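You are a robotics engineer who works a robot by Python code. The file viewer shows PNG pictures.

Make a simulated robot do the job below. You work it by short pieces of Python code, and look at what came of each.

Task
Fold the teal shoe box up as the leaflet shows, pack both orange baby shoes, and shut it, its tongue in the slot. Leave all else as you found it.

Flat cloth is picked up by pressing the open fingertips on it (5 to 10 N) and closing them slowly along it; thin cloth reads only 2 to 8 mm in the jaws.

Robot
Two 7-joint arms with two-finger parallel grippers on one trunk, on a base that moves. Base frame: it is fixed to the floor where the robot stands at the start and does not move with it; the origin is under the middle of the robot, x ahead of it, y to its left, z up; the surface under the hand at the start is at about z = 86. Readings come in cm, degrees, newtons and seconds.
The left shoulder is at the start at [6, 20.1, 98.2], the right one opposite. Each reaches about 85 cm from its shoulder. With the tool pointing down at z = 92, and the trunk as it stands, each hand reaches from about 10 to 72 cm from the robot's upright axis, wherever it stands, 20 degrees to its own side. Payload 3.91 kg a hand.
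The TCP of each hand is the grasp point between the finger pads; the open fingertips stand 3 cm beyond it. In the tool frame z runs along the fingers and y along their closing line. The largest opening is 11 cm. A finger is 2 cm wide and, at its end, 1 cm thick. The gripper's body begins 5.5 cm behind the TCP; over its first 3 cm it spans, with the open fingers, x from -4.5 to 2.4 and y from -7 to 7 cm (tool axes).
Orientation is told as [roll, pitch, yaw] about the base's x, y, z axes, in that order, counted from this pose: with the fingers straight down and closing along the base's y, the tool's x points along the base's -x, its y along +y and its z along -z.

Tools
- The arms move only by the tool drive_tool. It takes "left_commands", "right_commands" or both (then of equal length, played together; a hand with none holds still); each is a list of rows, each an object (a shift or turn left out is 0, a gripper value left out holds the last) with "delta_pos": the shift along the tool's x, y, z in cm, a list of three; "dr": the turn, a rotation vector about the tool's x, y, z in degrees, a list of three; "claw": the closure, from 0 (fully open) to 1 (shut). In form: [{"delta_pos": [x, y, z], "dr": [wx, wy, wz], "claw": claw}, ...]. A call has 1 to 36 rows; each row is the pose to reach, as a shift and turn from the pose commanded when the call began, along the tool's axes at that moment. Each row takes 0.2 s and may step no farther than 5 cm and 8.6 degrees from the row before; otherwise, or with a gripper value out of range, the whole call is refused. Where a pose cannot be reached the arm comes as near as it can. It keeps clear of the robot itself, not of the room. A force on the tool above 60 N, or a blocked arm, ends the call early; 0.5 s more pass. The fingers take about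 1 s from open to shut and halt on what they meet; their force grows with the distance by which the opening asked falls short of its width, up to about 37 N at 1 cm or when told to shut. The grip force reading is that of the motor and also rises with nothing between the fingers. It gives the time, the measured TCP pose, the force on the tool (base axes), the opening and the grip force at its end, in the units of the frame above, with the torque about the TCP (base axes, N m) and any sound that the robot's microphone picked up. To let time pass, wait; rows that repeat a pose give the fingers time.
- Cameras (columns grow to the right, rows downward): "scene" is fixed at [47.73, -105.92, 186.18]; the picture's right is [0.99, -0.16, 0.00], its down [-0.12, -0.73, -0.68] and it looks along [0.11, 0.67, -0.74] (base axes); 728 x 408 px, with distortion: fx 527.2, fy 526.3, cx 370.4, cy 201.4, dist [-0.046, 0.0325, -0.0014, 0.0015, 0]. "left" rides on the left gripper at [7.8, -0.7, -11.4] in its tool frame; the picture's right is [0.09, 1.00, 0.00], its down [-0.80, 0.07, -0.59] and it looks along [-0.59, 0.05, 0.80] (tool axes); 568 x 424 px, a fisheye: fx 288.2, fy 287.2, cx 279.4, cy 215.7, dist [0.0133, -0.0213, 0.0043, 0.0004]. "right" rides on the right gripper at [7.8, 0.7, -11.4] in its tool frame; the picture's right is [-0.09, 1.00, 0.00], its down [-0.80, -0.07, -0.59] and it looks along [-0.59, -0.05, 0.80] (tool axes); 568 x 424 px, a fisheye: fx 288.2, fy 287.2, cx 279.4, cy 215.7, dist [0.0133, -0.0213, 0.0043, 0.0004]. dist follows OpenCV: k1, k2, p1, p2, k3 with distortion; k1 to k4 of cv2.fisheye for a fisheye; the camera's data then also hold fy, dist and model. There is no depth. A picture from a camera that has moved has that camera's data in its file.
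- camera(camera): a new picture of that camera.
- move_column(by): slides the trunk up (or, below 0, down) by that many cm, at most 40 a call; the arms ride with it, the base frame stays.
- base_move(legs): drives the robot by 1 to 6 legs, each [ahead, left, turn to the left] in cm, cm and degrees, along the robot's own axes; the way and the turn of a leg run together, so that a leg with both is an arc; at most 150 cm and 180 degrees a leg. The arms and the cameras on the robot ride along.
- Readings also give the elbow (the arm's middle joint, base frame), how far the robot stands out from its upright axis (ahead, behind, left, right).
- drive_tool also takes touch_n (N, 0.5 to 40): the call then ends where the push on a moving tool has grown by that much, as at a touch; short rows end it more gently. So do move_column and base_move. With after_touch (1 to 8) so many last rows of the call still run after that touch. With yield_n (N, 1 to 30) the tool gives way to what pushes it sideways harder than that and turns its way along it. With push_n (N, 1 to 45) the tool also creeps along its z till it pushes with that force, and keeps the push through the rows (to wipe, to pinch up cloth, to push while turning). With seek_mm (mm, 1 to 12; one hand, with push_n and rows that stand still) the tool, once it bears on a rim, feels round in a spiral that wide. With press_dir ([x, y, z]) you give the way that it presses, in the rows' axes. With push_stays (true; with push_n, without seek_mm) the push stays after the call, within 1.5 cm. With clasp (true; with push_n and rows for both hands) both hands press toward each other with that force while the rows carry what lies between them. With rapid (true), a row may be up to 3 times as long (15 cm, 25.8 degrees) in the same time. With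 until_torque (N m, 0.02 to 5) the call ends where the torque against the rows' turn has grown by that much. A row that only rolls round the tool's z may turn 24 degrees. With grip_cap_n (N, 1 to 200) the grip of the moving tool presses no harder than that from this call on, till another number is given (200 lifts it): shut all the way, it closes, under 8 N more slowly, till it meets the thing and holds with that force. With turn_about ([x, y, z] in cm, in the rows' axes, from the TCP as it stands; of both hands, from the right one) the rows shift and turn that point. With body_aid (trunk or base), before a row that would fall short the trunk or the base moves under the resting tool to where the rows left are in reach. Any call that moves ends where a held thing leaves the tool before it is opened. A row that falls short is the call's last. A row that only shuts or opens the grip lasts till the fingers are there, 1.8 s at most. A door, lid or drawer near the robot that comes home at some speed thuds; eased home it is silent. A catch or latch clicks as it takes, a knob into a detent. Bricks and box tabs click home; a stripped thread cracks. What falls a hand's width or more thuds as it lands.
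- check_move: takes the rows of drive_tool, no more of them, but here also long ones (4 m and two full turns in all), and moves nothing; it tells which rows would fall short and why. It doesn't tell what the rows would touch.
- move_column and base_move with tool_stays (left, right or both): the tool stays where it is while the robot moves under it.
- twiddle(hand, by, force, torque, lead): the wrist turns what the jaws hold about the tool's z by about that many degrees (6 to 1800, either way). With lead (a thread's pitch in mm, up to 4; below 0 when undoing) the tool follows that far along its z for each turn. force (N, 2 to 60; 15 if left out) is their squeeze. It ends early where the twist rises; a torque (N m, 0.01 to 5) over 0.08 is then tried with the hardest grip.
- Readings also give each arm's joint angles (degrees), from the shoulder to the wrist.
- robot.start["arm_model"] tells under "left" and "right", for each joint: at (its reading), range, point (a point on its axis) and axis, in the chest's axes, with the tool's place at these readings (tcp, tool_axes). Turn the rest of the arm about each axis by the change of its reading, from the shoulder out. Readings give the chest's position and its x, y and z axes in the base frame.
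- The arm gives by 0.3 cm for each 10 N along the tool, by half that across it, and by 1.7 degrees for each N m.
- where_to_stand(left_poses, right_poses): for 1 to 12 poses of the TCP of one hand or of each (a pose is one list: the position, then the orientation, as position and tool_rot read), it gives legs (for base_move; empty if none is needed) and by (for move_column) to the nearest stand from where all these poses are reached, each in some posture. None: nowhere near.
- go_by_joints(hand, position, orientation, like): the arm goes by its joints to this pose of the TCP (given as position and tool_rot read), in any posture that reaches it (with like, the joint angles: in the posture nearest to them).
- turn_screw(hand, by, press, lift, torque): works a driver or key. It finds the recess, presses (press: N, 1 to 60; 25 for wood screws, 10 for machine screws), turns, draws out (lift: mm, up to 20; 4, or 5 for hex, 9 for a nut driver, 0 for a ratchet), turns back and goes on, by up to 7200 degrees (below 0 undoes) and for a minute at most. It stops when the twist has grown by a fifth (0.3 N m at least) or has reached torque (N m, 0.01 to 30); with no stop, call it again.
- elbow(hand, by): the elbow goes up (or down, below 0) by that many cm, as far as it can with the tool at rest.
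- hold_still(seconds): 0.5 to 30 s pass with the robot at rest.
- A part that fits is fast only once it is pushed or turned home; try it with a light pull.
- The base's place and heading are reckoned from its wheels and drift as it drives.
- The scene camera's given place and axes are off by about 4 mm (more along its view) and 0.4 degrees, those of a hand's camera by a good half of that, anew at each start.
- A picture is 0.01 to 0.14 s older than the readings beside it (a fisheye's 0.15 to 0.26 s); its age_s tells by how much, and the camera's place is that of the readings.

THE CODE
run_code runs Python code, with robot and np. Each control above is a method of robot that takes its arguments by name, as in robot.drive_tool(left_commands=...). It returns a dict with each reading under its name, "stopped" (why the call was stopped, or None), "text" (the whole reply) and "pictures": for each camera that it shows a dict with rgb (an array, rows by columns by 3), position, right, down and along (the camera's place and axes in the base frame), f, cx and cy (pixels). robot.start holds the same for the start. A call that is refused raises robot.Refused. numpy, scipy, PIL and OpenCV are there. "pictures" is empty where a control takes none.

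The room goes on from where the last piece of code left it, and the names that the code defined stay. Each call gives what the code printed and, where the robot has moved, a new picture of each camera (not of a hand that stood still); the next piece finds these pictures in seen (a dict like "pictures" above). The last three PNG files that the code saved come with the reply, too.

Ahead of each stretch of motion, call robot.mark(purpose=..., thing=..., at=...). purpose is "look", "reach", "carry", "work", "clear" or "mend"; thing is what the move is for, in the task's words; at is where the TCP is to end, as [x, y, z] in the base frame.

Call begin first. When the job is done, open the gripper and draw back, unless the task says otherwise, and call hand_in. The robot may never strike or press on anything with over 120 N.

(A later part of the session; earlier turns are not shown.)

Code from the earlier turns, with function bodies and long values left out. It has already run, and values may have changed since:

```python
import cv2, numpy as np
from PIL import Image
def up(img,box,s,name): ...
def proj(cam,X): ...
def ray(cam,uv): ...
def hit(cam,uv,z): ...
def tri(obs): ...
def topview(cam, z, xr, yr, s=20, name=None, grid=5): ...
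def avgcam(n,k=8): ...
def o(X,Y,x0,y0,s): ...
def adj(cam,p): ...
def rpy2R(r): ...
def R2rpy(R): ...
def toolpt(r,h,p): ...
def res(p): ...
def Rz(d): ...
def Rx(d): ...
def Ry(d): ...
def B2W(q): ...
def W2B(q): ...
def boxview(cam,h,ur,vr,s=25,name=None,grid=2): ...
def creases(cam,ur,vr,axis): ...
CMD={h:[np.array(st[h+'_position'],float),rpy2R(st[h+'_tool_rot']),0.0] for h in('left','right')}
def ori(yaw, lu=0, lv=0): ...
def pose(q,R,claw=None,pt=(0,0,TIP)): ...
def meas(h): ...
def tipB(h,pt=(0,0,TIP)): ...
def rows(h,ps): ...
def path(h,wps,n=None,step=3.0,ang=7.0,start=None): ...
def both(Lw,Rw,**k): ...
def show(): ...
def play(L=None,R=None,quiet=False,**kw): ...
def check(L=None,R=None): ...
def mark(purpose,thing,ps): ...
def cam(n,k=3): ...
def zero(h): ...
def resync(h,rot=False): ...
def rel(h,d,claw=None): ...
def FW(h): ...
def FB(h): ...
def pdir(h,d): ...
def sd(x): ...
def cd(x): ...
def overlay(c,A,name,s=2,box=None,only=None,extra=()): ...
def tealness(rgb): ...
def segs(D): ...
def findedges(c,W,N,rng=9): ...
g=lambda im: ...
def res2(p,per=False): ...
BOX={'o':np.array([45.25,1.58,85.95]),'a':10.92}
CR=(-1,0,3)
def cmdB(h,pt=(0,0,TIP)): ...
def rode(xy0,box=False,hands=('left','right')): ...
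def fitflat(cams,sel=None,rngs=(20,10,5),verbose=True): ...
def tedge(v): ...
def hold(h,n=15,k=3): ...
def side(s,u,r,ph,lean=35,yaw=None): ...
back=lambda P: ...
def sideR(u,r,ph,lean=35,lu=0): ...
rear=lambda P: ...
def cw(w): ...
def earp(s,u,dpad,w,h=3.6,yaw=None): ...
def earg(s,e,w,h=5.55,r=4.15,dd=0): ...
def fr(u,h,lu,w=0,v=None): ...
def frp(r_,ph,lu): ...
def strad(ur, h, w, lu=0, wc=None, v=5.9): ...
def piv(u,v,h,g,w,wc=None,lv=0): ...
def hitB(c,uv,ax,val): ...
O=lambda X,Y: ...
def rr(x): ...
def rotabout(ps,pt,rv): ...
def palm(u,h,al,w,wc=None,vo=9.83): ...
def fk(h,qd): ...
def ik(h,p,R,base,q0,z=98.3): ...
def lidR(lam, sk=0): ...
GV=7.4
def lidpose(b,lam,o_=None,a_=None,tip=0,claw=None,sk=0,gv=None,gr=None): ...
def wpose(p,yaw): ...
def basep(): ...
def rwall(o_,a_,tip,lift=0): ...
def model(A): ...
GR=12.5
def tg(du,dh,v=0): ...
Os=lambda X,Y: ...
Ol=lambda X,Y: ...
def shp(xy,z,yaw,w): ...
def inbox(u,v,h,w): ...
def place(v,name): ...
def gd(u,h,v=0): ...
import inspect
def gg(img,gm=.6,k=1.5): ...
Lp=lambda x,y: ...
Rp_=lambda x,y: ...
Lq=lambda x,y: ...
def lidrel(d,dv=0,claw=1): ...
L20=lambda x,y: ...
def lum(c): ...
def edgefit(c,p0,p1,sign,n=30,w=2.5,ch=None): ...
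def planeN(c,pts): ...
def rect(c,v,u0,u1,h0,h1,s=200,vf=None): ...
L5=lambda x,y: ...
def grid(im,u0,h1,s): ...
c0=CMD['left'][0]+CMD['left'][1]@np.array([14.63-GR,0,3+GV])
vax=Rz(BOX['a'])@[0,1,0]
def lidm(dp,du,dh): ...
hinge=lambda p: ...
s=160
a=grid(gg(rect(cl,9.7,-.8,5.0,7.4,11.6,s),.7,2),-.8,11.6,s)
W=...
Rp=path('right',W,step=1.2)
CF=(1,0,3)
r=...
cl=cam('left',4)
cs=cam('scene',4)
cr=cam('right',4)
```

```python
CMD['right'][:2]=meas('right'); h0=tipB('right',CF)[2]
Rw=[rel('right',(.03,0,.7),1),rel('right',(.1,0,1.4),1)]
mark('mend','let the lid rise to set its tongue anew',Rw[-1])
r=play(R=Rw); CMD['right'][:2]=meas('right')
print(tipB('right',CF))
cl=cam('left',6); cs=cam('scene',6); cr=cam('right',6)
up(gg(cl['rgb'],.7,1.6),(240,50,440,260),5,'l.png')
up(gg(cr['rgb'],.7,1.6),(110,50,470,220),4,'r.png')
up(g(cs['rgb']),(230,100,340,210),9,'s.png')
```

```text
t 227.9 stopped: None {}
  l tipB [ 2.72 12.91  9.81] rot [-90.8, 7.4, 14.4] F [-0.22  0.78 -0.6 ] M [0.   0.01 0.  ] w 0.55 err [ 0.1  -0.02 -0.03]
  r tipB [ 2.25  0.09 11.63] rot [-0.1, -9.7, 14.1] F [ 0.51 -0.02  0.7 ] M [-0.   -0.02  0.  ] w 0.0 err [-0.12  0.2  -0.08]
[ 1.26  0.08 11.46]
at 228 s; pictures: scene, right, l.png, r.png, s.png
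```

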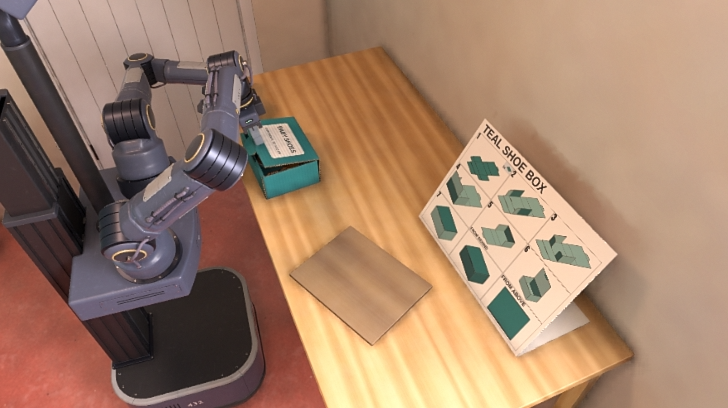

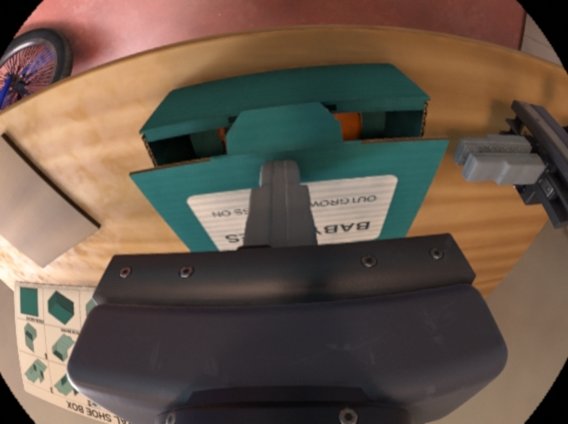

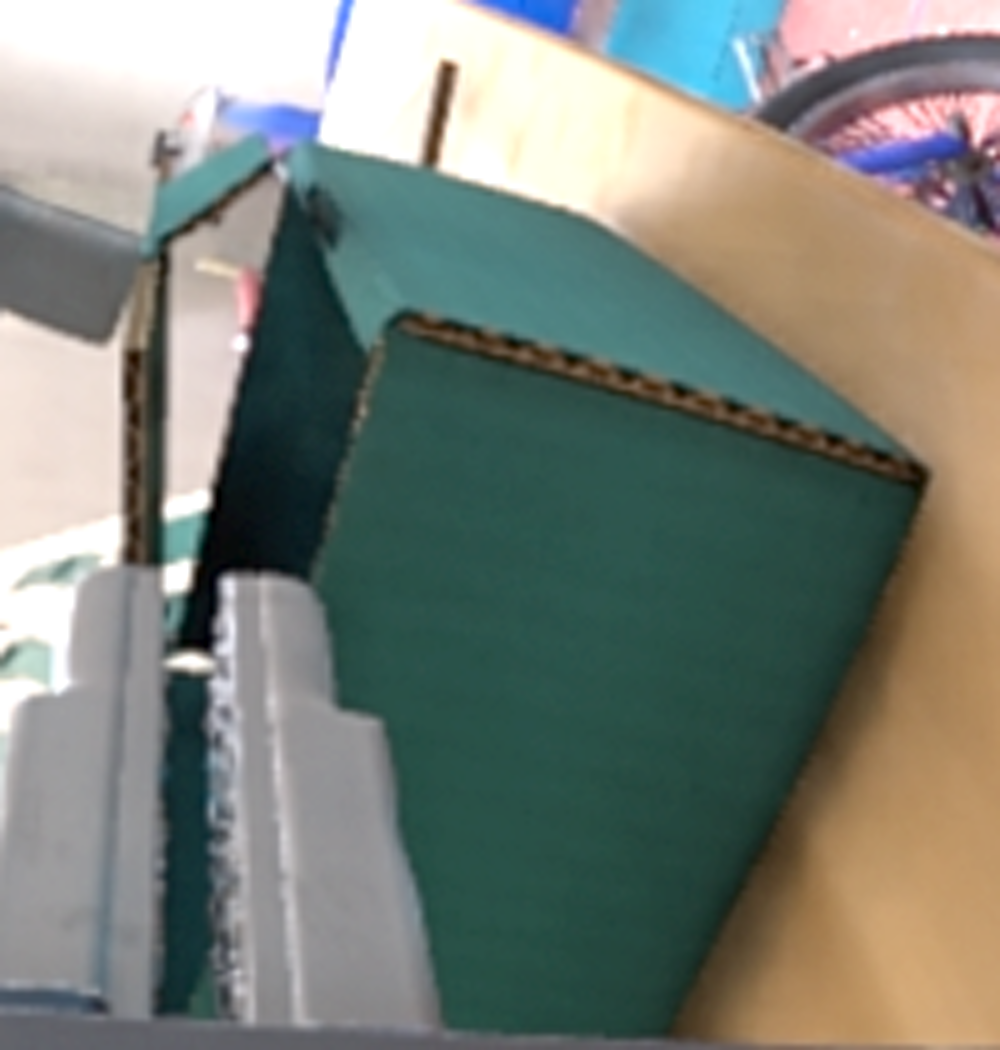

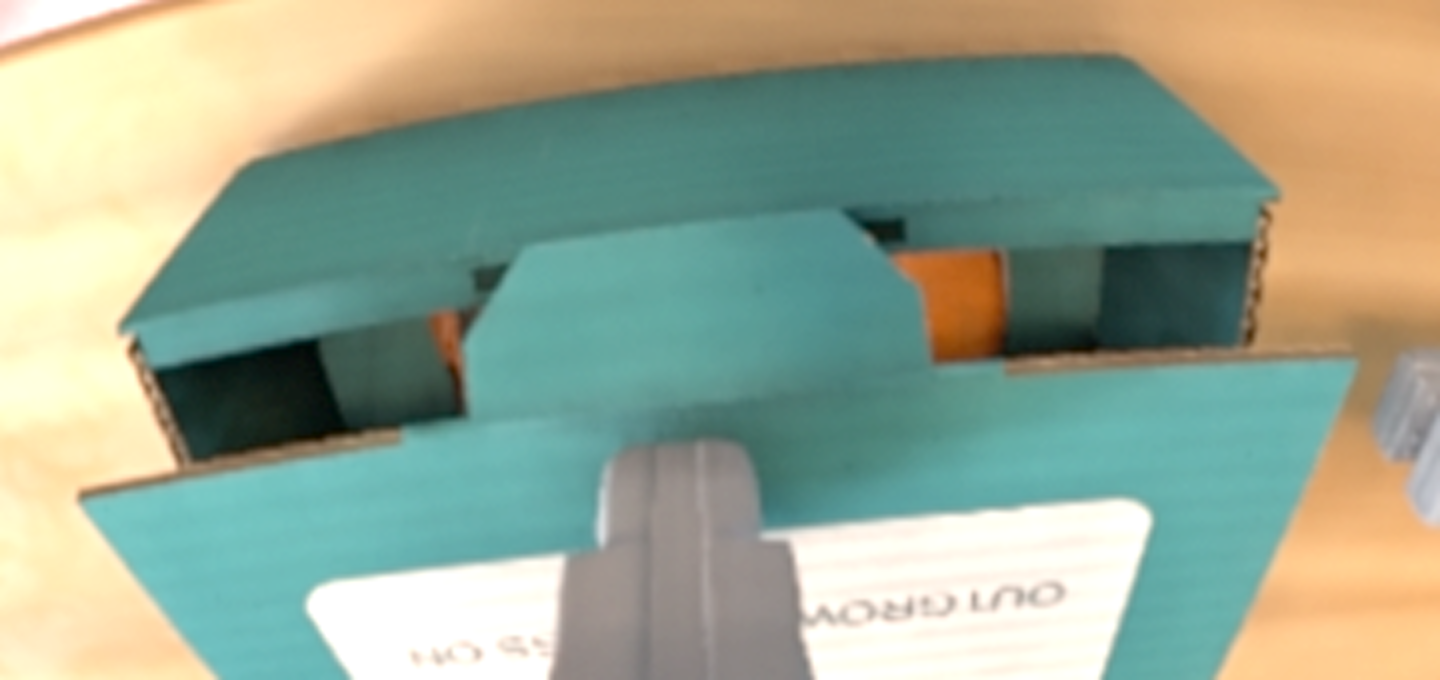

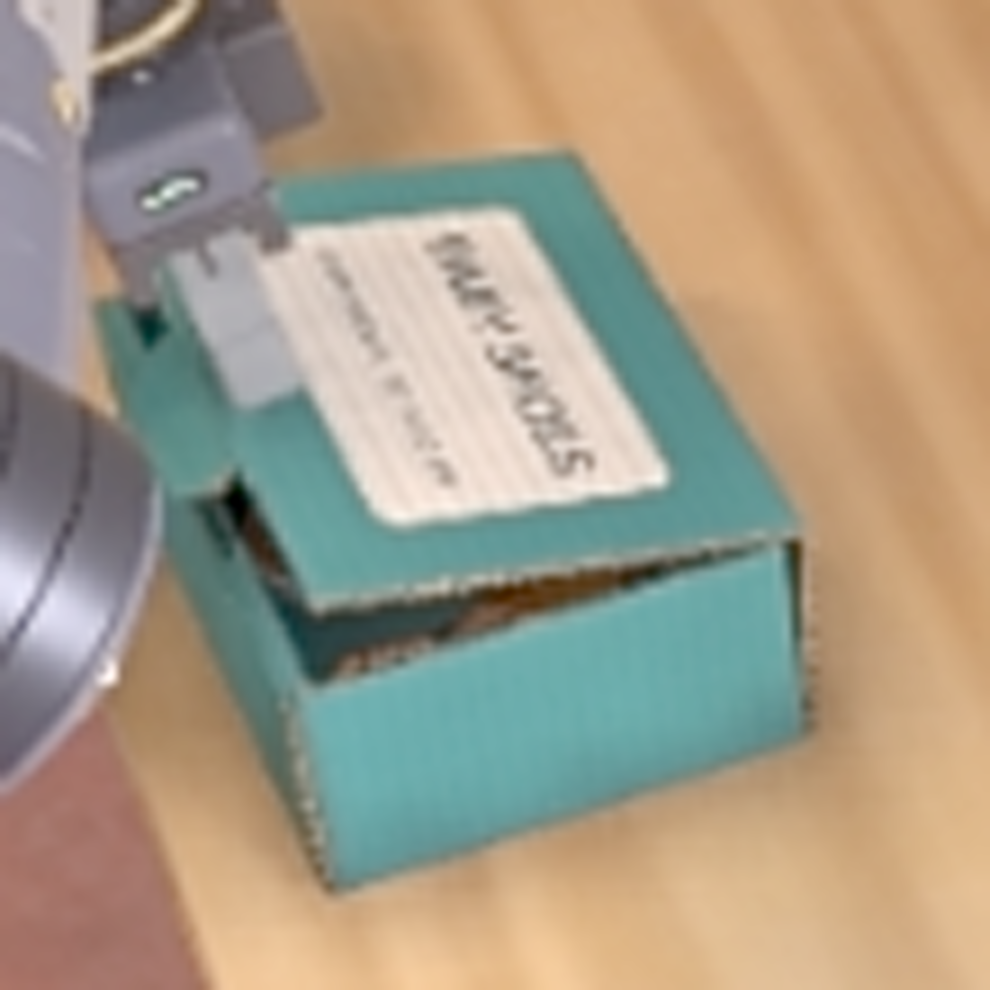

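```python
from scipy.optimize import least_squares
cv_=lambda x0,y0,s:(lambda x,y:np.array([x0+(x+.5)/s-.5,y0+(y+.5)/s-.5]))
l_,r_,s_=cv_(240,50,5),cv_(110,50,4),cv_(230,100,9)
OBS=[('FTL',cr,r_(1280,192)),('FTL',cl,l_(405,312)),('FTL',cs,s_(95,305)),('FTR',cr,r_(119,327)),('FTR',cl,l_(303,142)),('FTR',cs,s_(288,685)),
('FBL',cr,r_(1125,55)),('FBL',cl,l_(930,468)),('FBR',cr,r_(248,163)),('FBR',cl,l_(590,217)),('FBR',cs,s_(330,893)),('BBR',cs,s_(818,735)),
('LFL',cr,r_(1358,357)),('LFL',cl,l_(125,350)),('LFR',cr,r_(80,499)),('LFR',cs,s_(312,605)),('HR',cs,s_(803,528)),('HL',cs,s_(572,150))]
def pts(x):
    b,lam,H,RL=x[3:7]; hi=np.array([15+8.12*cd(b),0,.15+8.12*sd(b)]); lf=hi+np.array([RL*cd(lam),0,RL*sd(lam)+.1]); V=np.array([0,9.76,0])
    return dict(FTL=[-.1,9.76,H],FTR=[-.1,-9.76,H],FBL=[-.1,9.76,.1],FBR=[-.1,-9.76,.1],BBR=[15.1,-9.76,.1],LFL=lf+V,LFR=lf-V,HR=hi-V+[.07,0,.07],HL=hi+V+[.07,0,.07])
def resid(x,OBS):
    P=pts(x); o=np.array([x[0],x[1],85.95])
    return np.concatenate([proj(c,o+Rz(x[2])@np.array(P[k],float))-uv for k,c,uv in OBS])
f=least_squares(resid,[33,0,17,86,168,8.0,15.05],args=(OBS,),loss='soft_l1'); print(f.x.round(2)); print(np.c_[f.fun.reshape(-1,2)].round(1).tolist())
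for k in ('FTL','FTR','FBL','FBR','LFL','LFR'):
    X,e=tri([(c,uv) for kk,c,uv in OBS if kk==k]); print(k,((X-[f.x[0],f.x[1],85.95])@Rz(f.x[2])).round(2),e)
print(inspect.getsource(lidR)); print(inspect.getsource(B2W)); print(type(BOX['o']))
```

```text
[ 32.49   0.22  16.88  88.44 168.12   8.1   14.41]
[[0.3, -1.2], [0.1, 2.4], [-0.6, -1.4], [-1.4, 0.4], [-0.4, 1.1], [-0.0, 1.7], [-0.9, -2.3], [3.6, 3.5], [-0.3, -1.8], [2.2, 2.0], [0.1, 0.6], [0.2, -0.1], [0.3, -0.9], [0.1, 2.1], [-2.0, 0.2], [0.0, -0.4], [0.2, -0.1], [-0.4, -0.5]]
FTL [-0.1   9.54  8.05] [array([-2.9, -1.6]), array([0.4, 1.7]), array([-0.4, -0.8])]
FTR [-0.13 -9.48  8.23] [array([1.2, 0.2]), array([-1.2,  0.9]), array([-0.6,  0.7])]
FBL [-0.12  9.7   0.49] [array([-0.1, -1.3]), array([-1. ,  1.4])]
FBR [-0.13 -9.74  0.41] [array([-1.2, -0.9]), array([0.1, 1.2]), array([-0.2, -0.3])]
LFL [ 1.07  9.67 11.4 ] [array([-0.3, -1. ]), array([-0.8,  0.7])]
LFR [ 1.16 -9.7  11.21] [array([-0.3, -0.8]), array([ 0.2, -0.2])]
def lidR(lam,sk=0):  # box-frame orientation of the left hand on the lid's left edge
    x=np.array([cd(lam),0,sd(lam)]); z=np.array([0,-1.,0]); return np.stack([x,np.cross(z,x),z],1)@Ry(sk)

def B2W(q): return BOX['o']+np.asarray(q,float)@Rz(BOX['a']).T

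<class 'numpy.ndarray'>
at 228 s; pictures: none, as the robot has not moved
```

```python
BOX['o']=np.array([32.49,.22,85.95]); BOX['a']=16.9; GR=13.6; GV=8.2; RG=ori(0,-25,0)
def lp(b,lam,claw,gv=None,dh=.1):
    p=lidpose(b,lam,claw=claw,gv=gv); p[0]=p[0]+[0,0,dh]; return p
CMD['left'][:2]=meas('left')
c=cw(1.6)
W=[lp(86.5,167.6,c,gv=12.2),lp(86.5,167.6,c,gv=10.8),lp(86.5,167.6,c)]
mark('mend','grip the lid anew by its corner',W[-1])
Lp_=path('left',W,step=.9); print(len(Lp_))
r=play(L=Lp_,touch_n=6)
cl=cam('left',4); cr=cam('right',4)
up(gg(cl['rgb'],.7,1.8),(220,120,380,260),7,'l.png')
up(gg(cr['rgb'],.7,1.6),(360,80,520,220),6,'r.png')
```

```text
7
t 230.9 stopped: None {}
  l tipB [ 2.25  8.01 11.34] rot [-90.0, 12.6, 16.7] F [ 0.17 -0.47 -0.7 ] M [ 0.01 -0.   -0.01] w 1.55 err [ 0.04 -0.19  0.06]
  r tipB [ 2.67 -0.38 11.62] rot [-0.1, -9.7, 14.1] F [0.73 1.03 0.1 ] M [-0.02  0.02  0.03] w 0.0 err [-0.01  0.   -0.01]
at 231 s; pictures: scene, left, l.png, r.png
```

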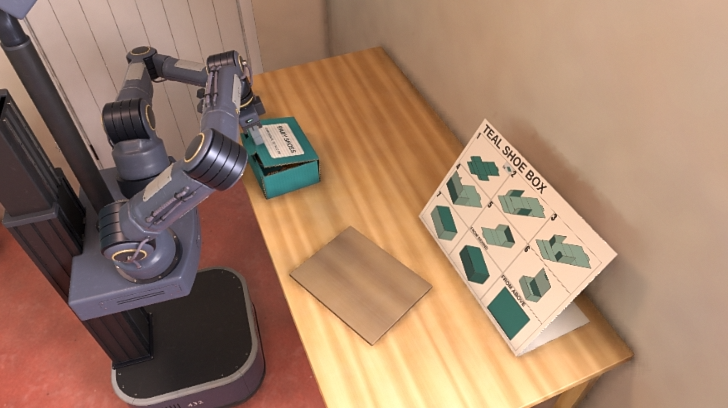

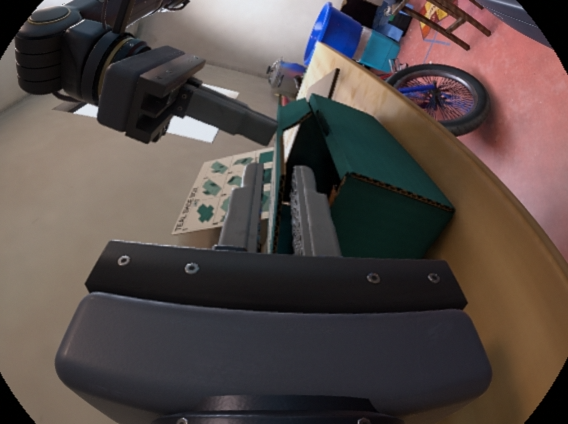

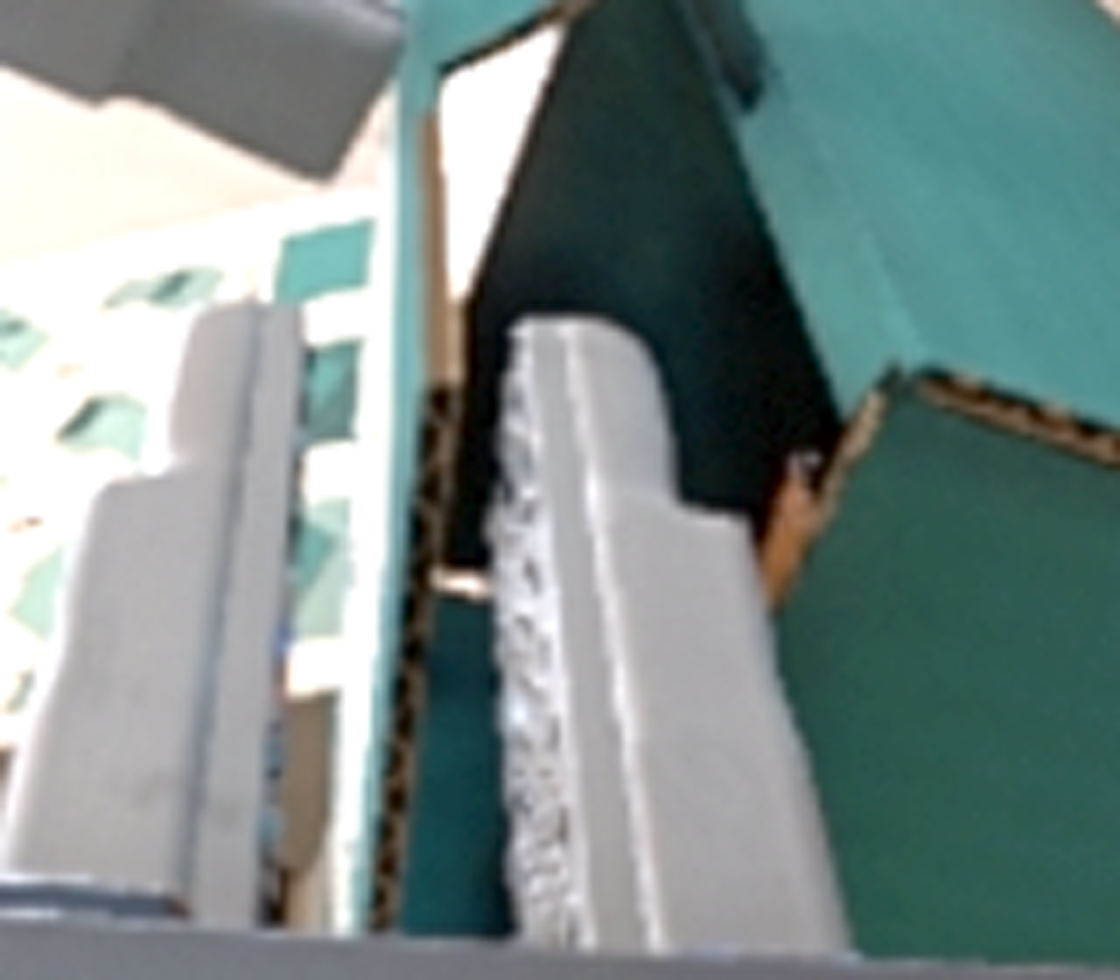

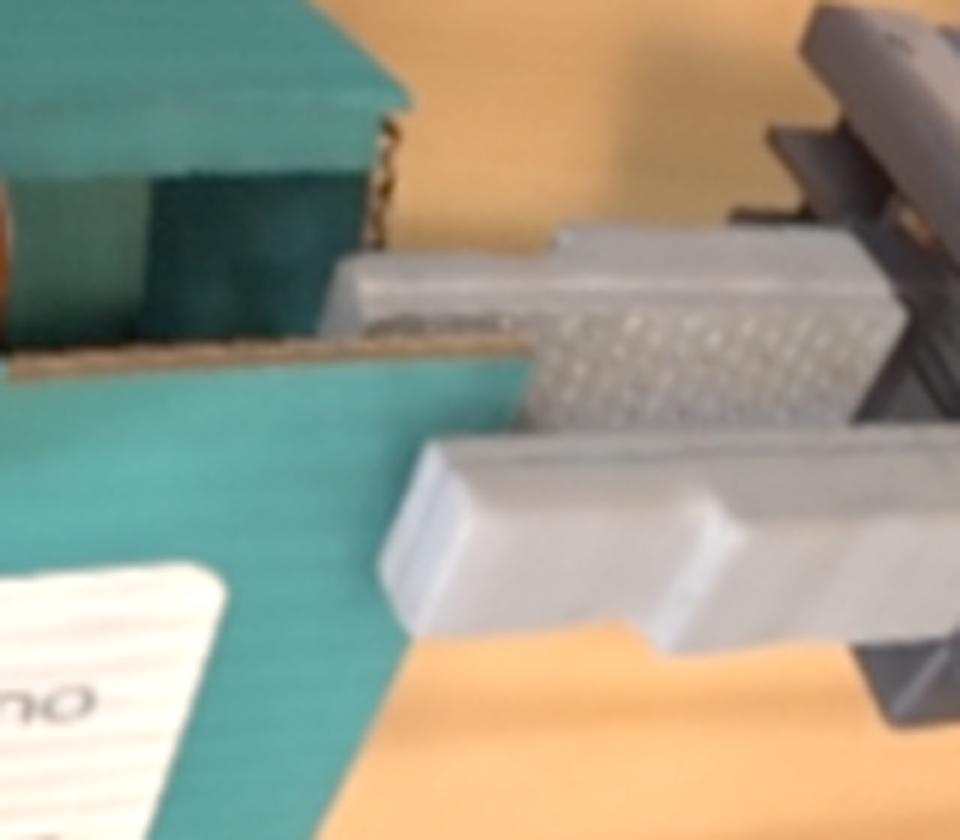

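```python
GV=8.03; CMD['left'][0]=CMD['left'][0]+Rz(BOX['a'])@np.array([0,-.17,0])
Lc=[CMD['left'][0],CMD['left'][1],1]
r=play(L=[Lc],quiet=True); show()
Rw=[pose((3.2,-.3,12.7),ori(-2,-12,0),1,CR),pose((.4,-.1,12.9),ori(0,-20,0),1,CR),gd(-1.3,11.7),gd(-.7,10.5),gd(-.15,9.95),gd(.45,9.65)]
Rp=path('right',Rw[:3],step=1.3); Rp+=path('right',Rw[3:],step=.55,start=Rp[-1])
Lq_=path('left',[lp(89.6,167.6,1)],n=6); Lq_=[Lc]+Lq_; Lq_+=[Lq_[-1]]*(len(Rp)-len(Lq_))
mark('mend','push the tongue over the slot again',Rp[-1])
r=play(L=Lq_,R=Rp,touch_n=12)
print(tipB('right',CR), tipB('left',(14.63-GR,0,3+GV)))
cl=cam('left',8); cr=cam('right',8); cs=cam('scene',4)
up(gg(cl['rgb']),(270,100,350,160),16,'l.png')
up(gg(cr['rgb']),(215,150,350,230),10,'r.png')
up(g(cs['rgb']),(210,90,340,210),8,'s.png')
```

```text
t 231.4 stopped: None {'left_mean force': [-0.19, 0.06, 0.13], 'right_mean force': [-0.15, 0.64, 1.47]}
  l tipB [ 2.21  8.06 11.34] rot [-90.0, 12.6, 16.7] F [-0.16  0.11  0.13] M [ 0.1  -0.03  0.03] w 0.18 err [0.01 0.03 0.06]
  r tipB [ 2.67 -0.37 11.68] rot [-0.2, -9.7, 14.1] F [0.04 0.66 1.47] M [ 0.07 -0.01  0.  ] w 0.0 err [-0.    0.02  0.05]
t 235.8 stopped: None {}
  l tipB [ 1.82  8.14 11.35] rot [-90.0, 12.7, 17.1] F [1.98 0.34 0.  ] M [0.01 0.08 0.15] w 0.18 err [0.03 0.11 0.06]
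  r tipB [-0.39 -0.09  9.12] rot [0.0, -25.2, 16.9] F [-2.3  0.7  0.8] M [-0.02  0.09  0.02] w 0.0 err [ 0.06 -0.09 -0.12]
[ 0.51 -0.09  9.54] [ 0.84  0.1  11.58]
at 236 s; pictures: scene, right, left, l.png, r.png, s.png
```

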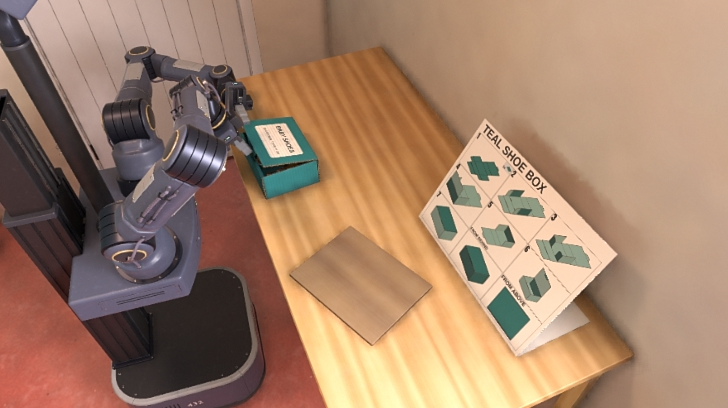

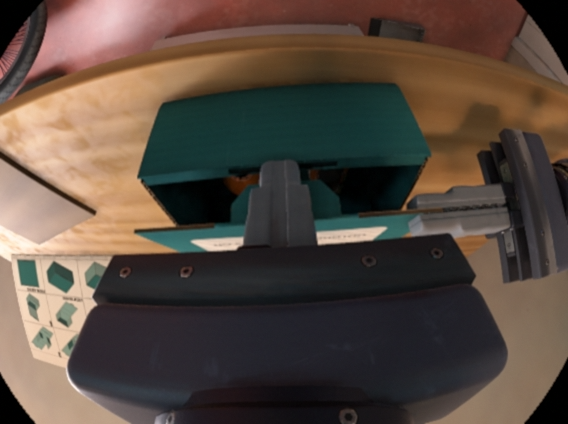

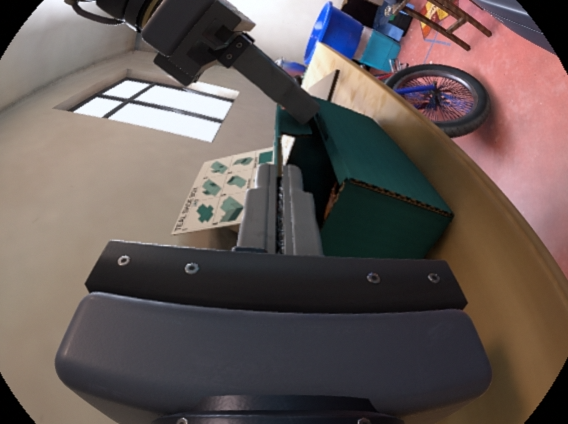

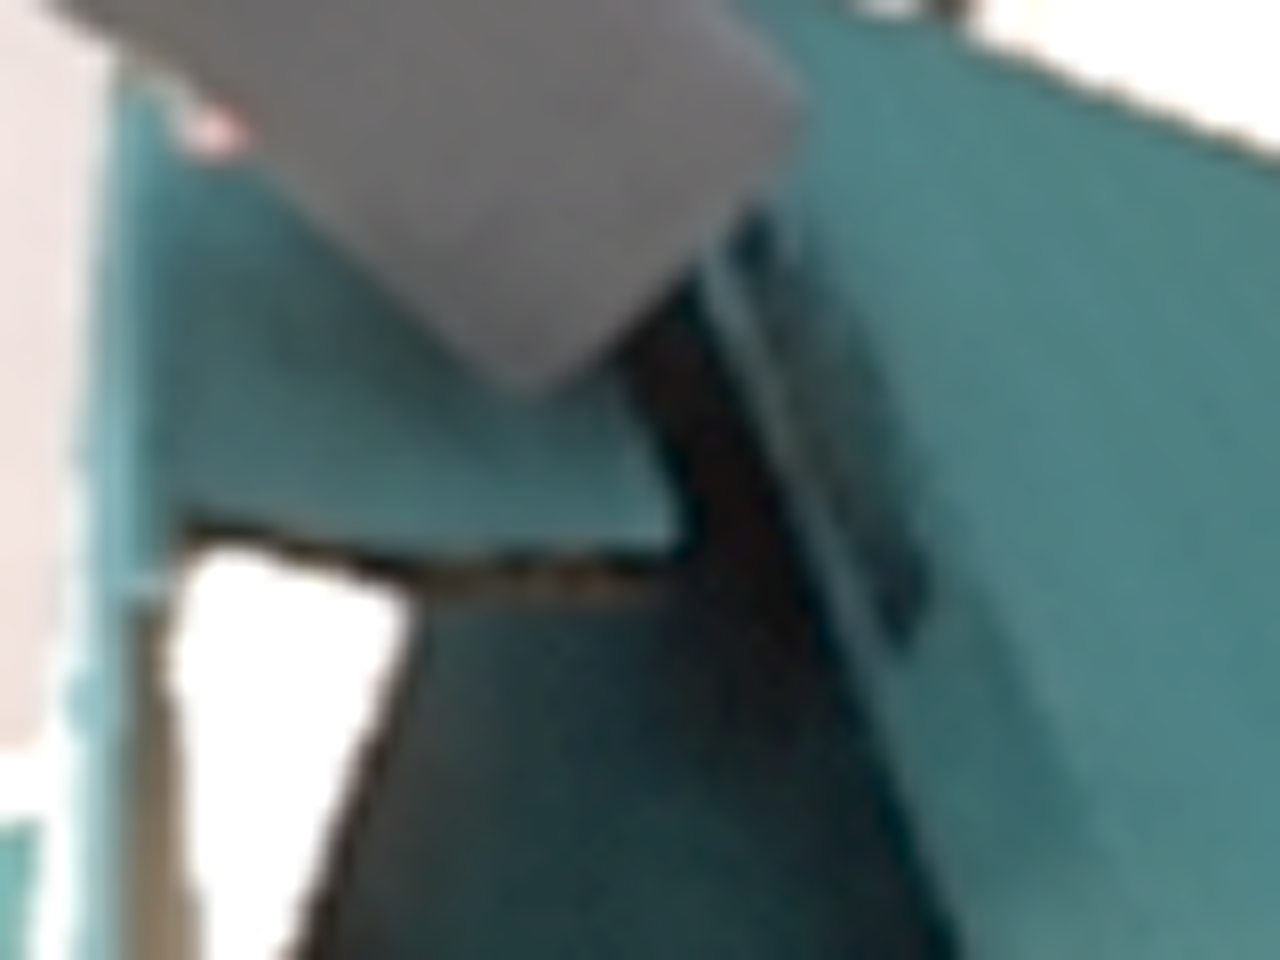

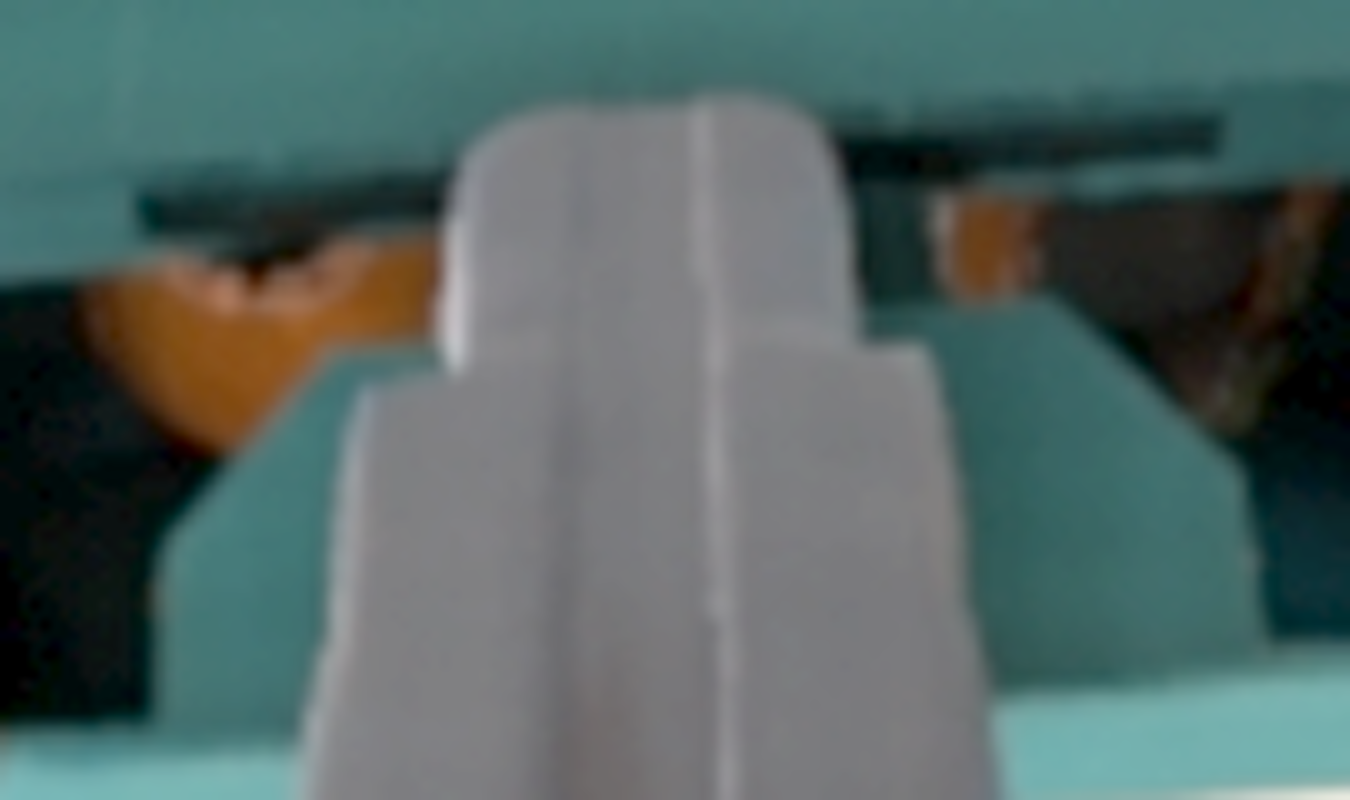

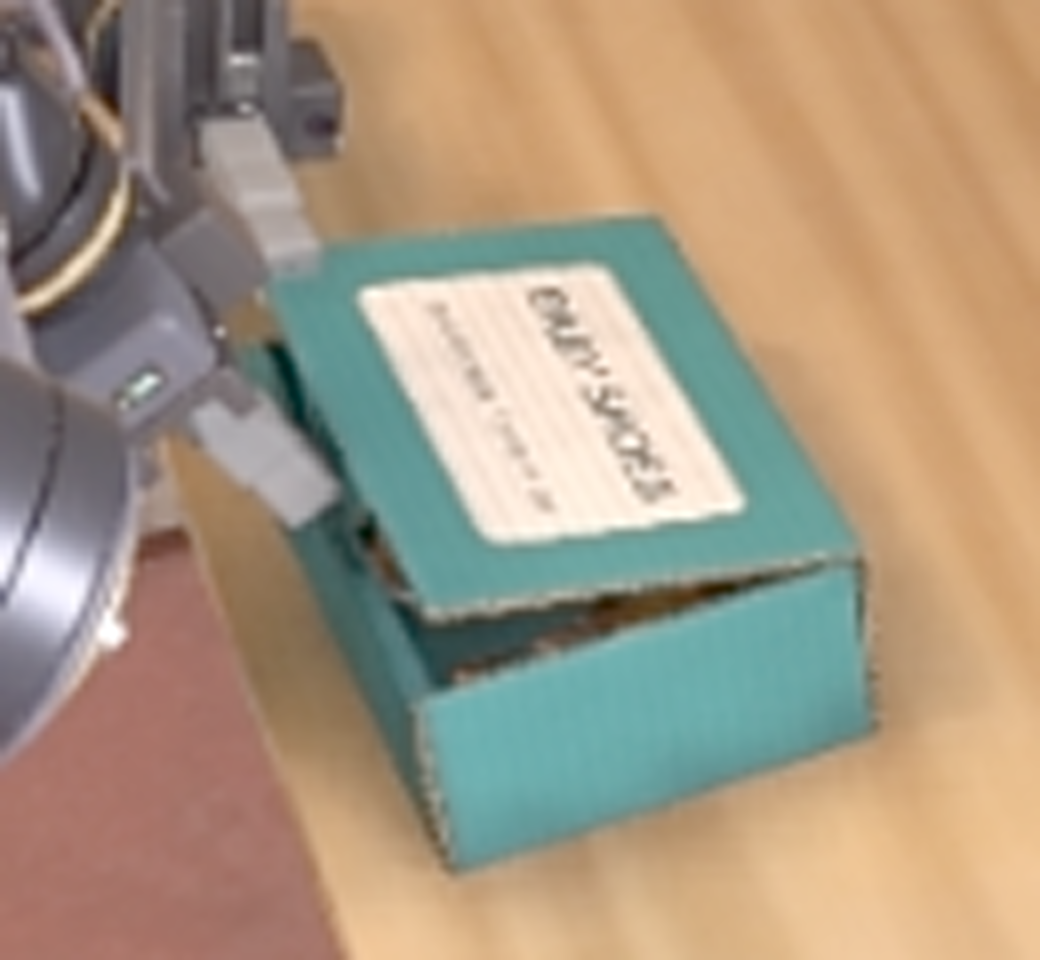

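```python
l_=cv_(270,100,16)
P={'tip L outer':((692,552),(1052,293)),'tongue root L':((180,515),(1268,645)),'chamfer L':((420,555),(1245,470)),
   'slot L inner':((905,665),(1225,152)),'slot L outer':((935,580),(1218,108)),'slot R inner':((732,245),(140,238)),'slot R outer':((768,200),(135,192))}
for k,(a,b) in P.items():
    X,e=tri([(cl,l_(*a)),(cr,Rp_(*b))]); print(k,W2B(X).round(2),e,' left only',hitB(cl,l_(*a),1,W2B(X)[1]).round(2))
s=160
a=grid(gg(rect(cl,9.8,-1.0,3.0,7.4,12.4,s),.7,2),-1.0,12.4,s); Image.fromarray(a).save('x.png')
```

```text
tip L outer [0.32 2.35 9.09] [array([-0.4,  0.1]), array([-0. , -0.5])]  left only [0.3  2.35 9.06]
tongue root L [ 0.54  3.33 11.47] [array([0.1, 0. ]), array([0. , 0.1])]  left only [ 0.54  3.33 11.48]
chamfer L [ 0.39  3.33 10.41] [array([ 0.1, -0. ]), array([0. , 0.1])]  left only [ 0.4   3.33 10.42]
slot L inner [0.15 3.51 8.25] [array([-0.2,  0.1]), array([-0. , -0.3])]  left only [0.14 3.51 8.24]
slot L outer [-0.26  3.43  8.25] [array([-0.,  0.]), array([ 0. , -0.1])]  left only [-0.26  3.43  8.24]
slot R inner [ 0.15 -3.14  8.26] [array([-0.3,  0.1]), array([-0. , -0.4])]  left only [ 0.13 -3.14  8.24]
slot R outer [-0.19 -3.1   8.17] [array([-0.2,  0.1]), array([-0. , -0.4])]  left only [-0.2  -3.1   8.15]
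at 236 s; pictures: x.png
```

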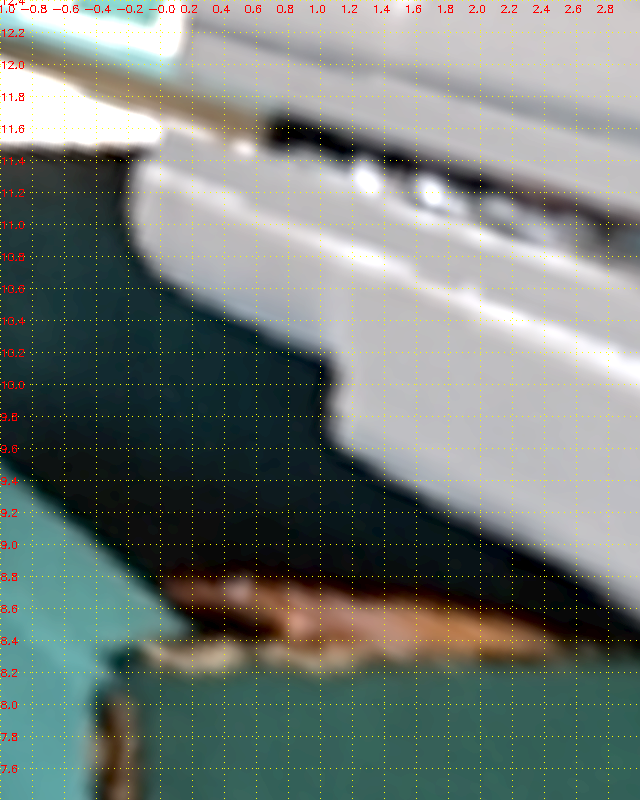

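```python
def lidset():
    global c0,Lc,vax
    c0=CMD['left'][0]+CMD['left'][1]@np.array([14.63-GR,0,3+GV]); Lc=[CMD['left'][0].copy(),CMD['left'][1].copy(),1]; vax=Rz(BOX['a'])@[0,1,0]
lidset()
Lw=[lidm(*a) for a in ((0,-.04,-.15),(-.6,-.15,-.3),(-1.2,-.26,-.45),(-1.8,-.37,-.6))]
Rw=[rel('right',(du,0,dh),1) for du,dh in ((-.11,-.15),(-.22,-.3),(-.32,-.47),(-.42,-.65))]
mark('work','lower the lid, tongue to the slot',Lw[-1])
r=play(L=Lw,R=Rw,touch_n=12)
print(tipB('right',CR), tipB('left',(14.63-GR,0,3+GV)))
cl=cam('left',8); cr=cam('right',8); cs=cam('scene',4)
up(gg(cl['rgb']),(270,100,350,160),16,'l.png')
up(gg(cr['rgb']),(215,150,350,230),10,'r.png')
up(g(cs['rgb']),(210,90,340,210),8,'s.png')
```

```text
t 237.0 stopped: None {}
  l tipB [ 1.52  8.1  10.87] rot [-90.1, 10.7, 17.3] F [1.79 0.4  1.3 ] M [-0.02 -0.09  0.11] w 0.18 err [0.09 0.07 0.14]
  r tipB [-0.76 -0.09  8.59] rot [0.1, -25.3, 16.8] F [-1.17 -0.06 -0.4 ] M [0.01 0.06 0.04] w 0.0 err [ 0.1  -0.09  0.  ]
[ 0.14 -0.09  9.02] [ 0.57  0.07 11.07]
at 237 s; pictures: scene, right, left, l.png, r.png, s.png
```

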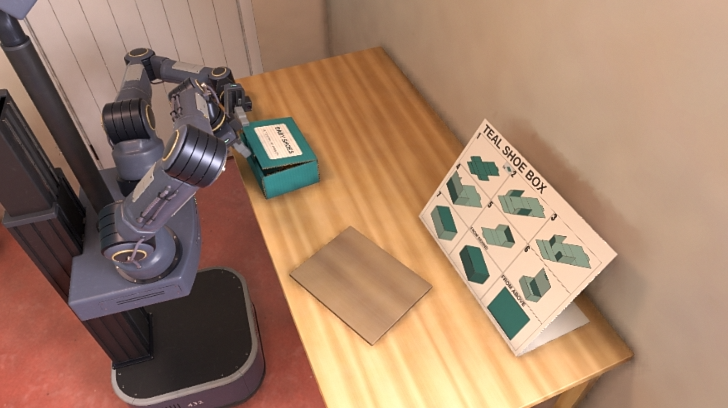

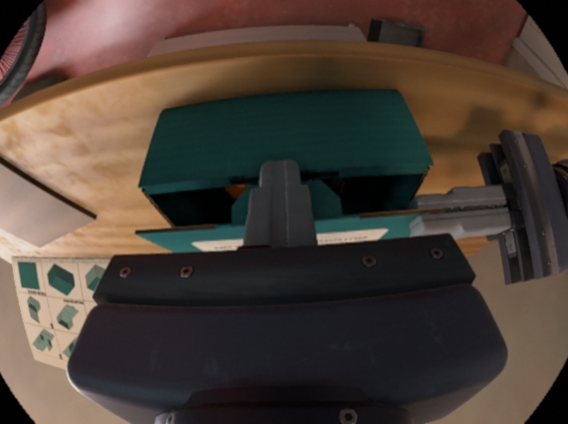

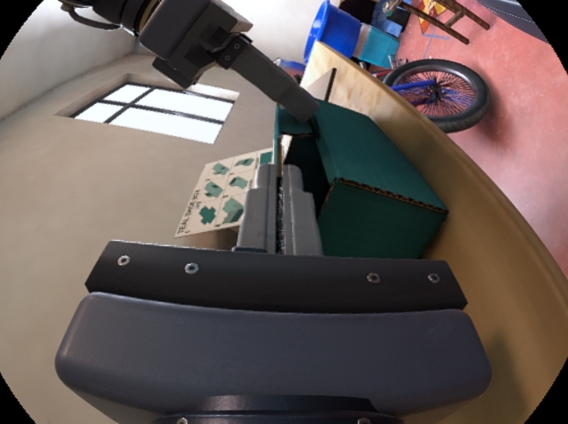

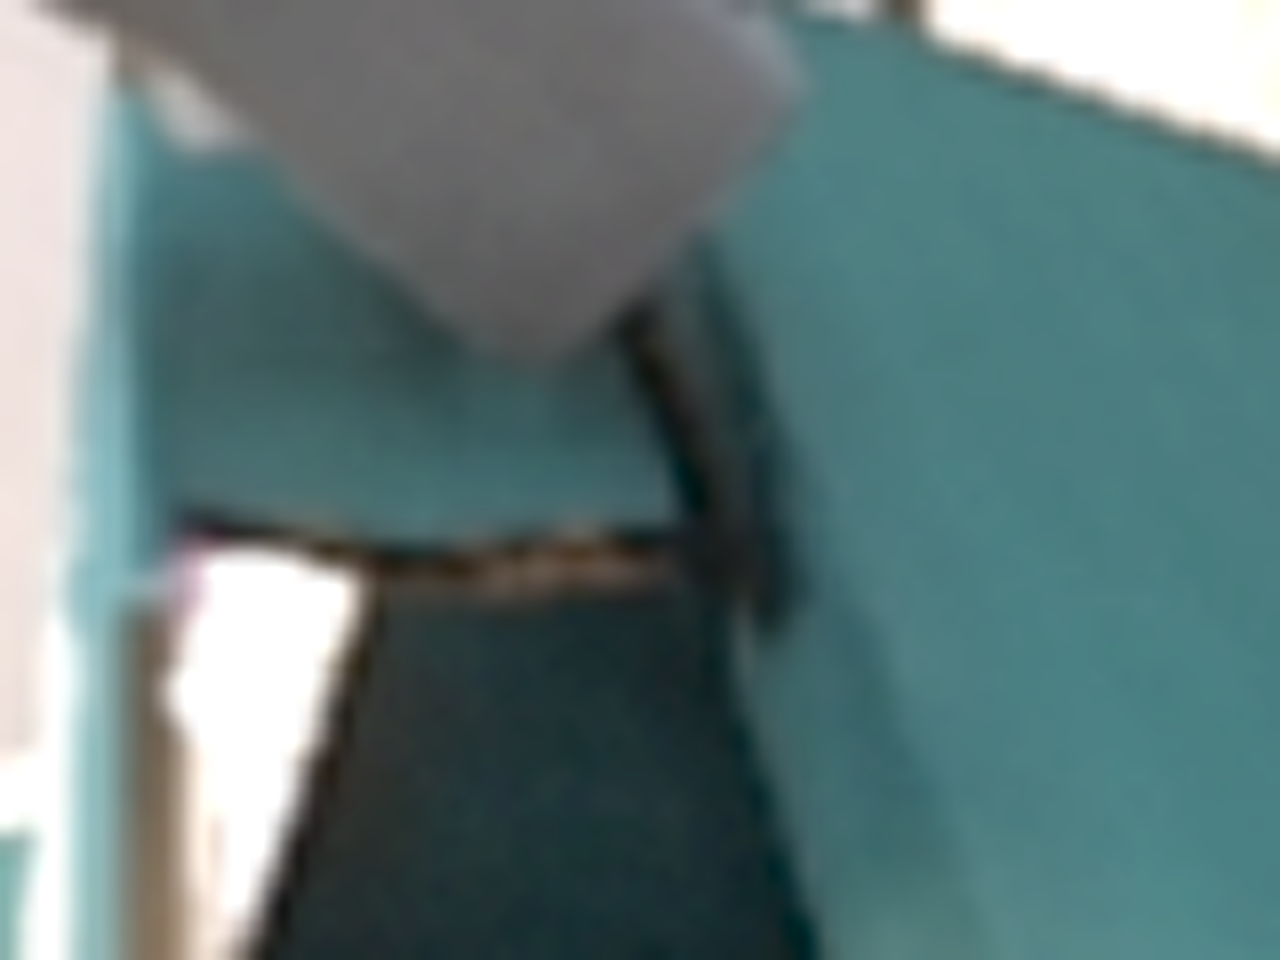

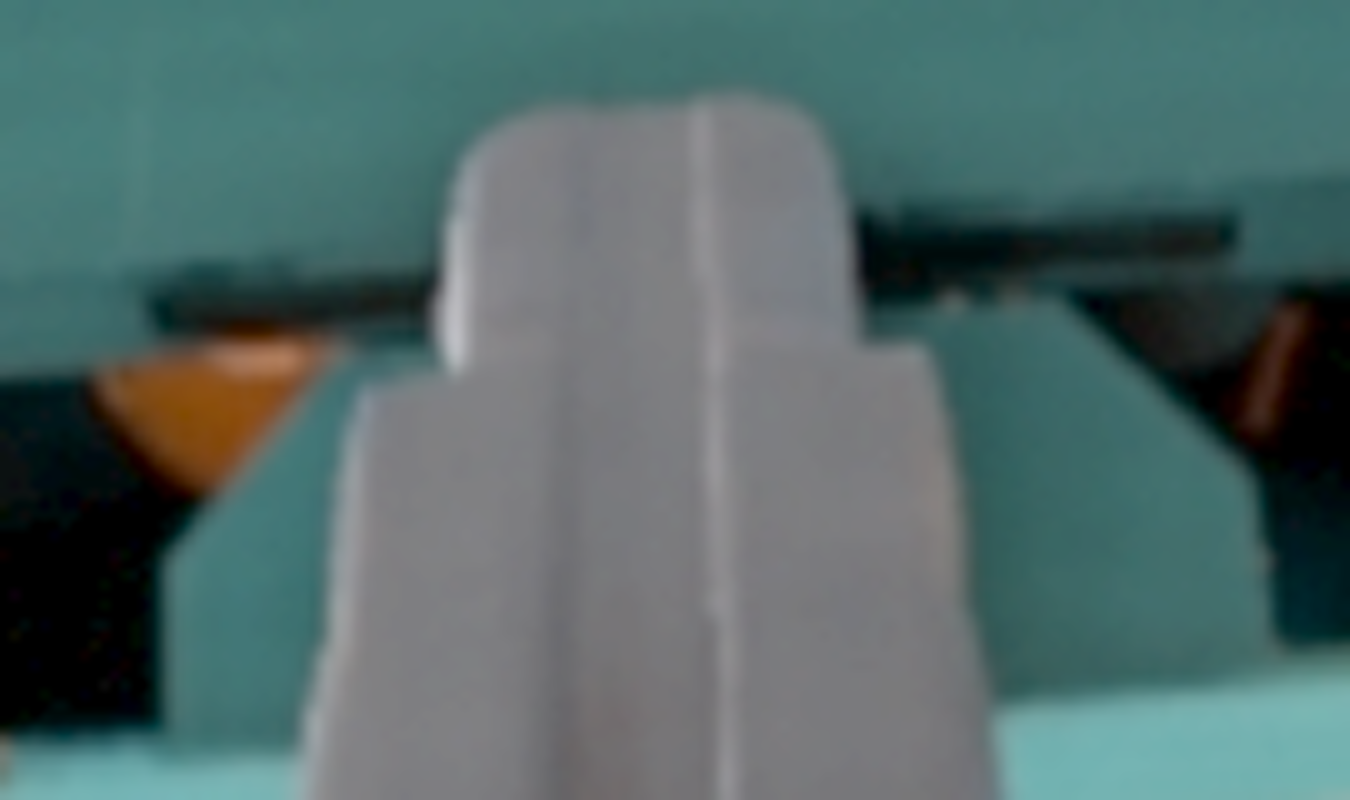

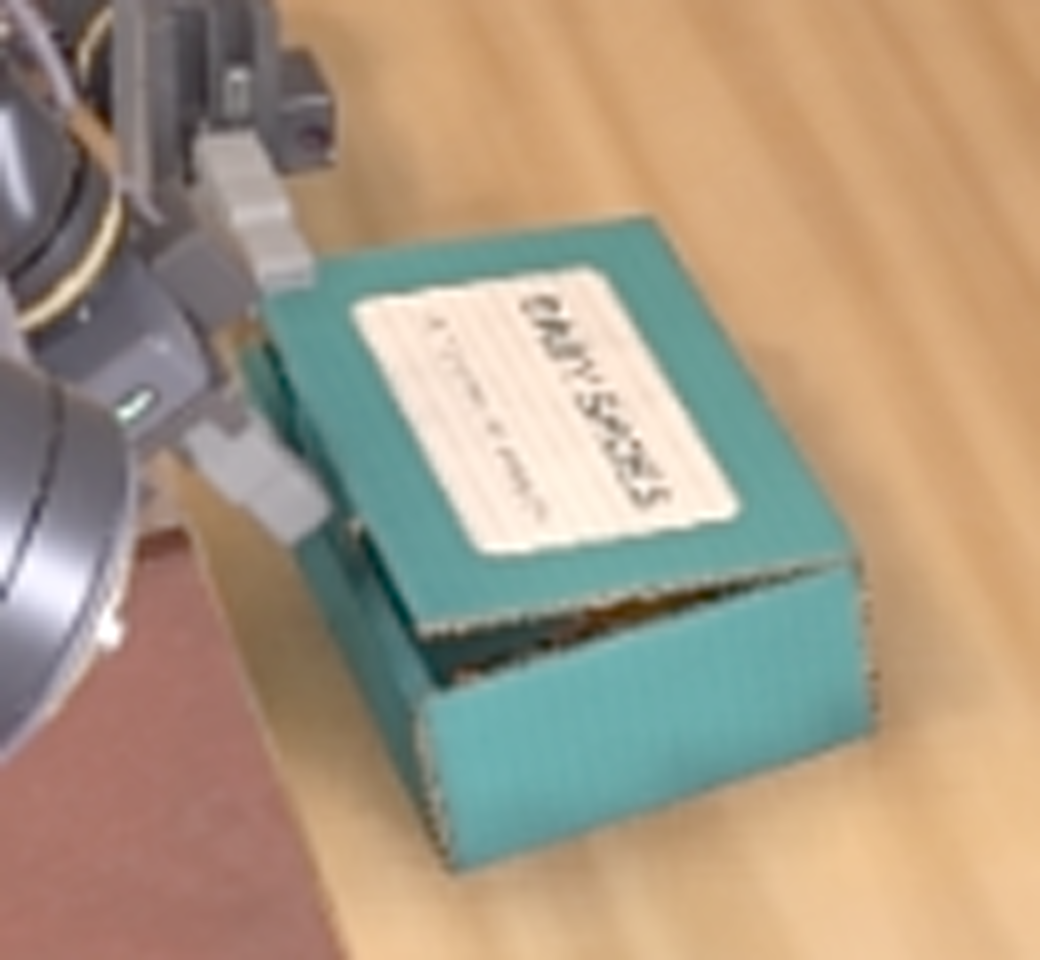

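```python
P={'tip L outer':((692,518),(1070,295)),'tongue root L':((178,510),(1280,645)),'chamfer L':((420,542),(1256,470)),
   'slot L inner':((772,645),(1240,250)),'slot L outer':((803,562),(1234,206))}
for k,(a,b) in P.items():
    X,e=tri([(cl,l_(*a)),(cr,Rp_(*b))]); print(k,W2B(X).round(2),e,' left only',hitB(cl,l_(*a),1,W2B(X)[1]).round(2))
s=250
a=grid(gg(rect(cl,9.85,-.8,1.0,7.4,11.2,s),.7,2),-.8,11.2,s)
b=grid(gg(rect(cl,3.5,-.8,1.0,7.4,11.2,s),.7,2),-.8,11.2,s)
c=grid(gg(rect(cl,2.38,-.8,1.0,7.4,11.2,s),.7,2),-.8,11.2,s)
Image.fromarray(np.hstack([a,b,c])).save('x.png')
```

```text
tip L outer [-0.22  2.27  8.63] [array([ 1.3, -0.4]), array([0.1, 1.8])]  left only [-0.16  2.27  8.71]
tongue root L [ 0.06  3.22 10.94] [array([ 2.3, -0.5]), array([0.4, 2.9])]  left only [ 0.13  3.22 11.09]
chamfer L [-0.09  3.21  9.89] [array([ 2.2, -0.6]), array([0.3, 2.8])]  left only [-0.01  3.21 10.03]
slot L inner [-0.1   3.34  8.31] [array([ 1.6, -0.5]), array([0.2, 2. ])]  left only [-0.03  3.34  8.41]
slot L outer [-0.5   3.27  8.29] [array([ 1.7, -0.6]), array([0.1, 2.2])]  left only [-0.42  3.27  8.39]
at 237 s; pictures: x.png
```

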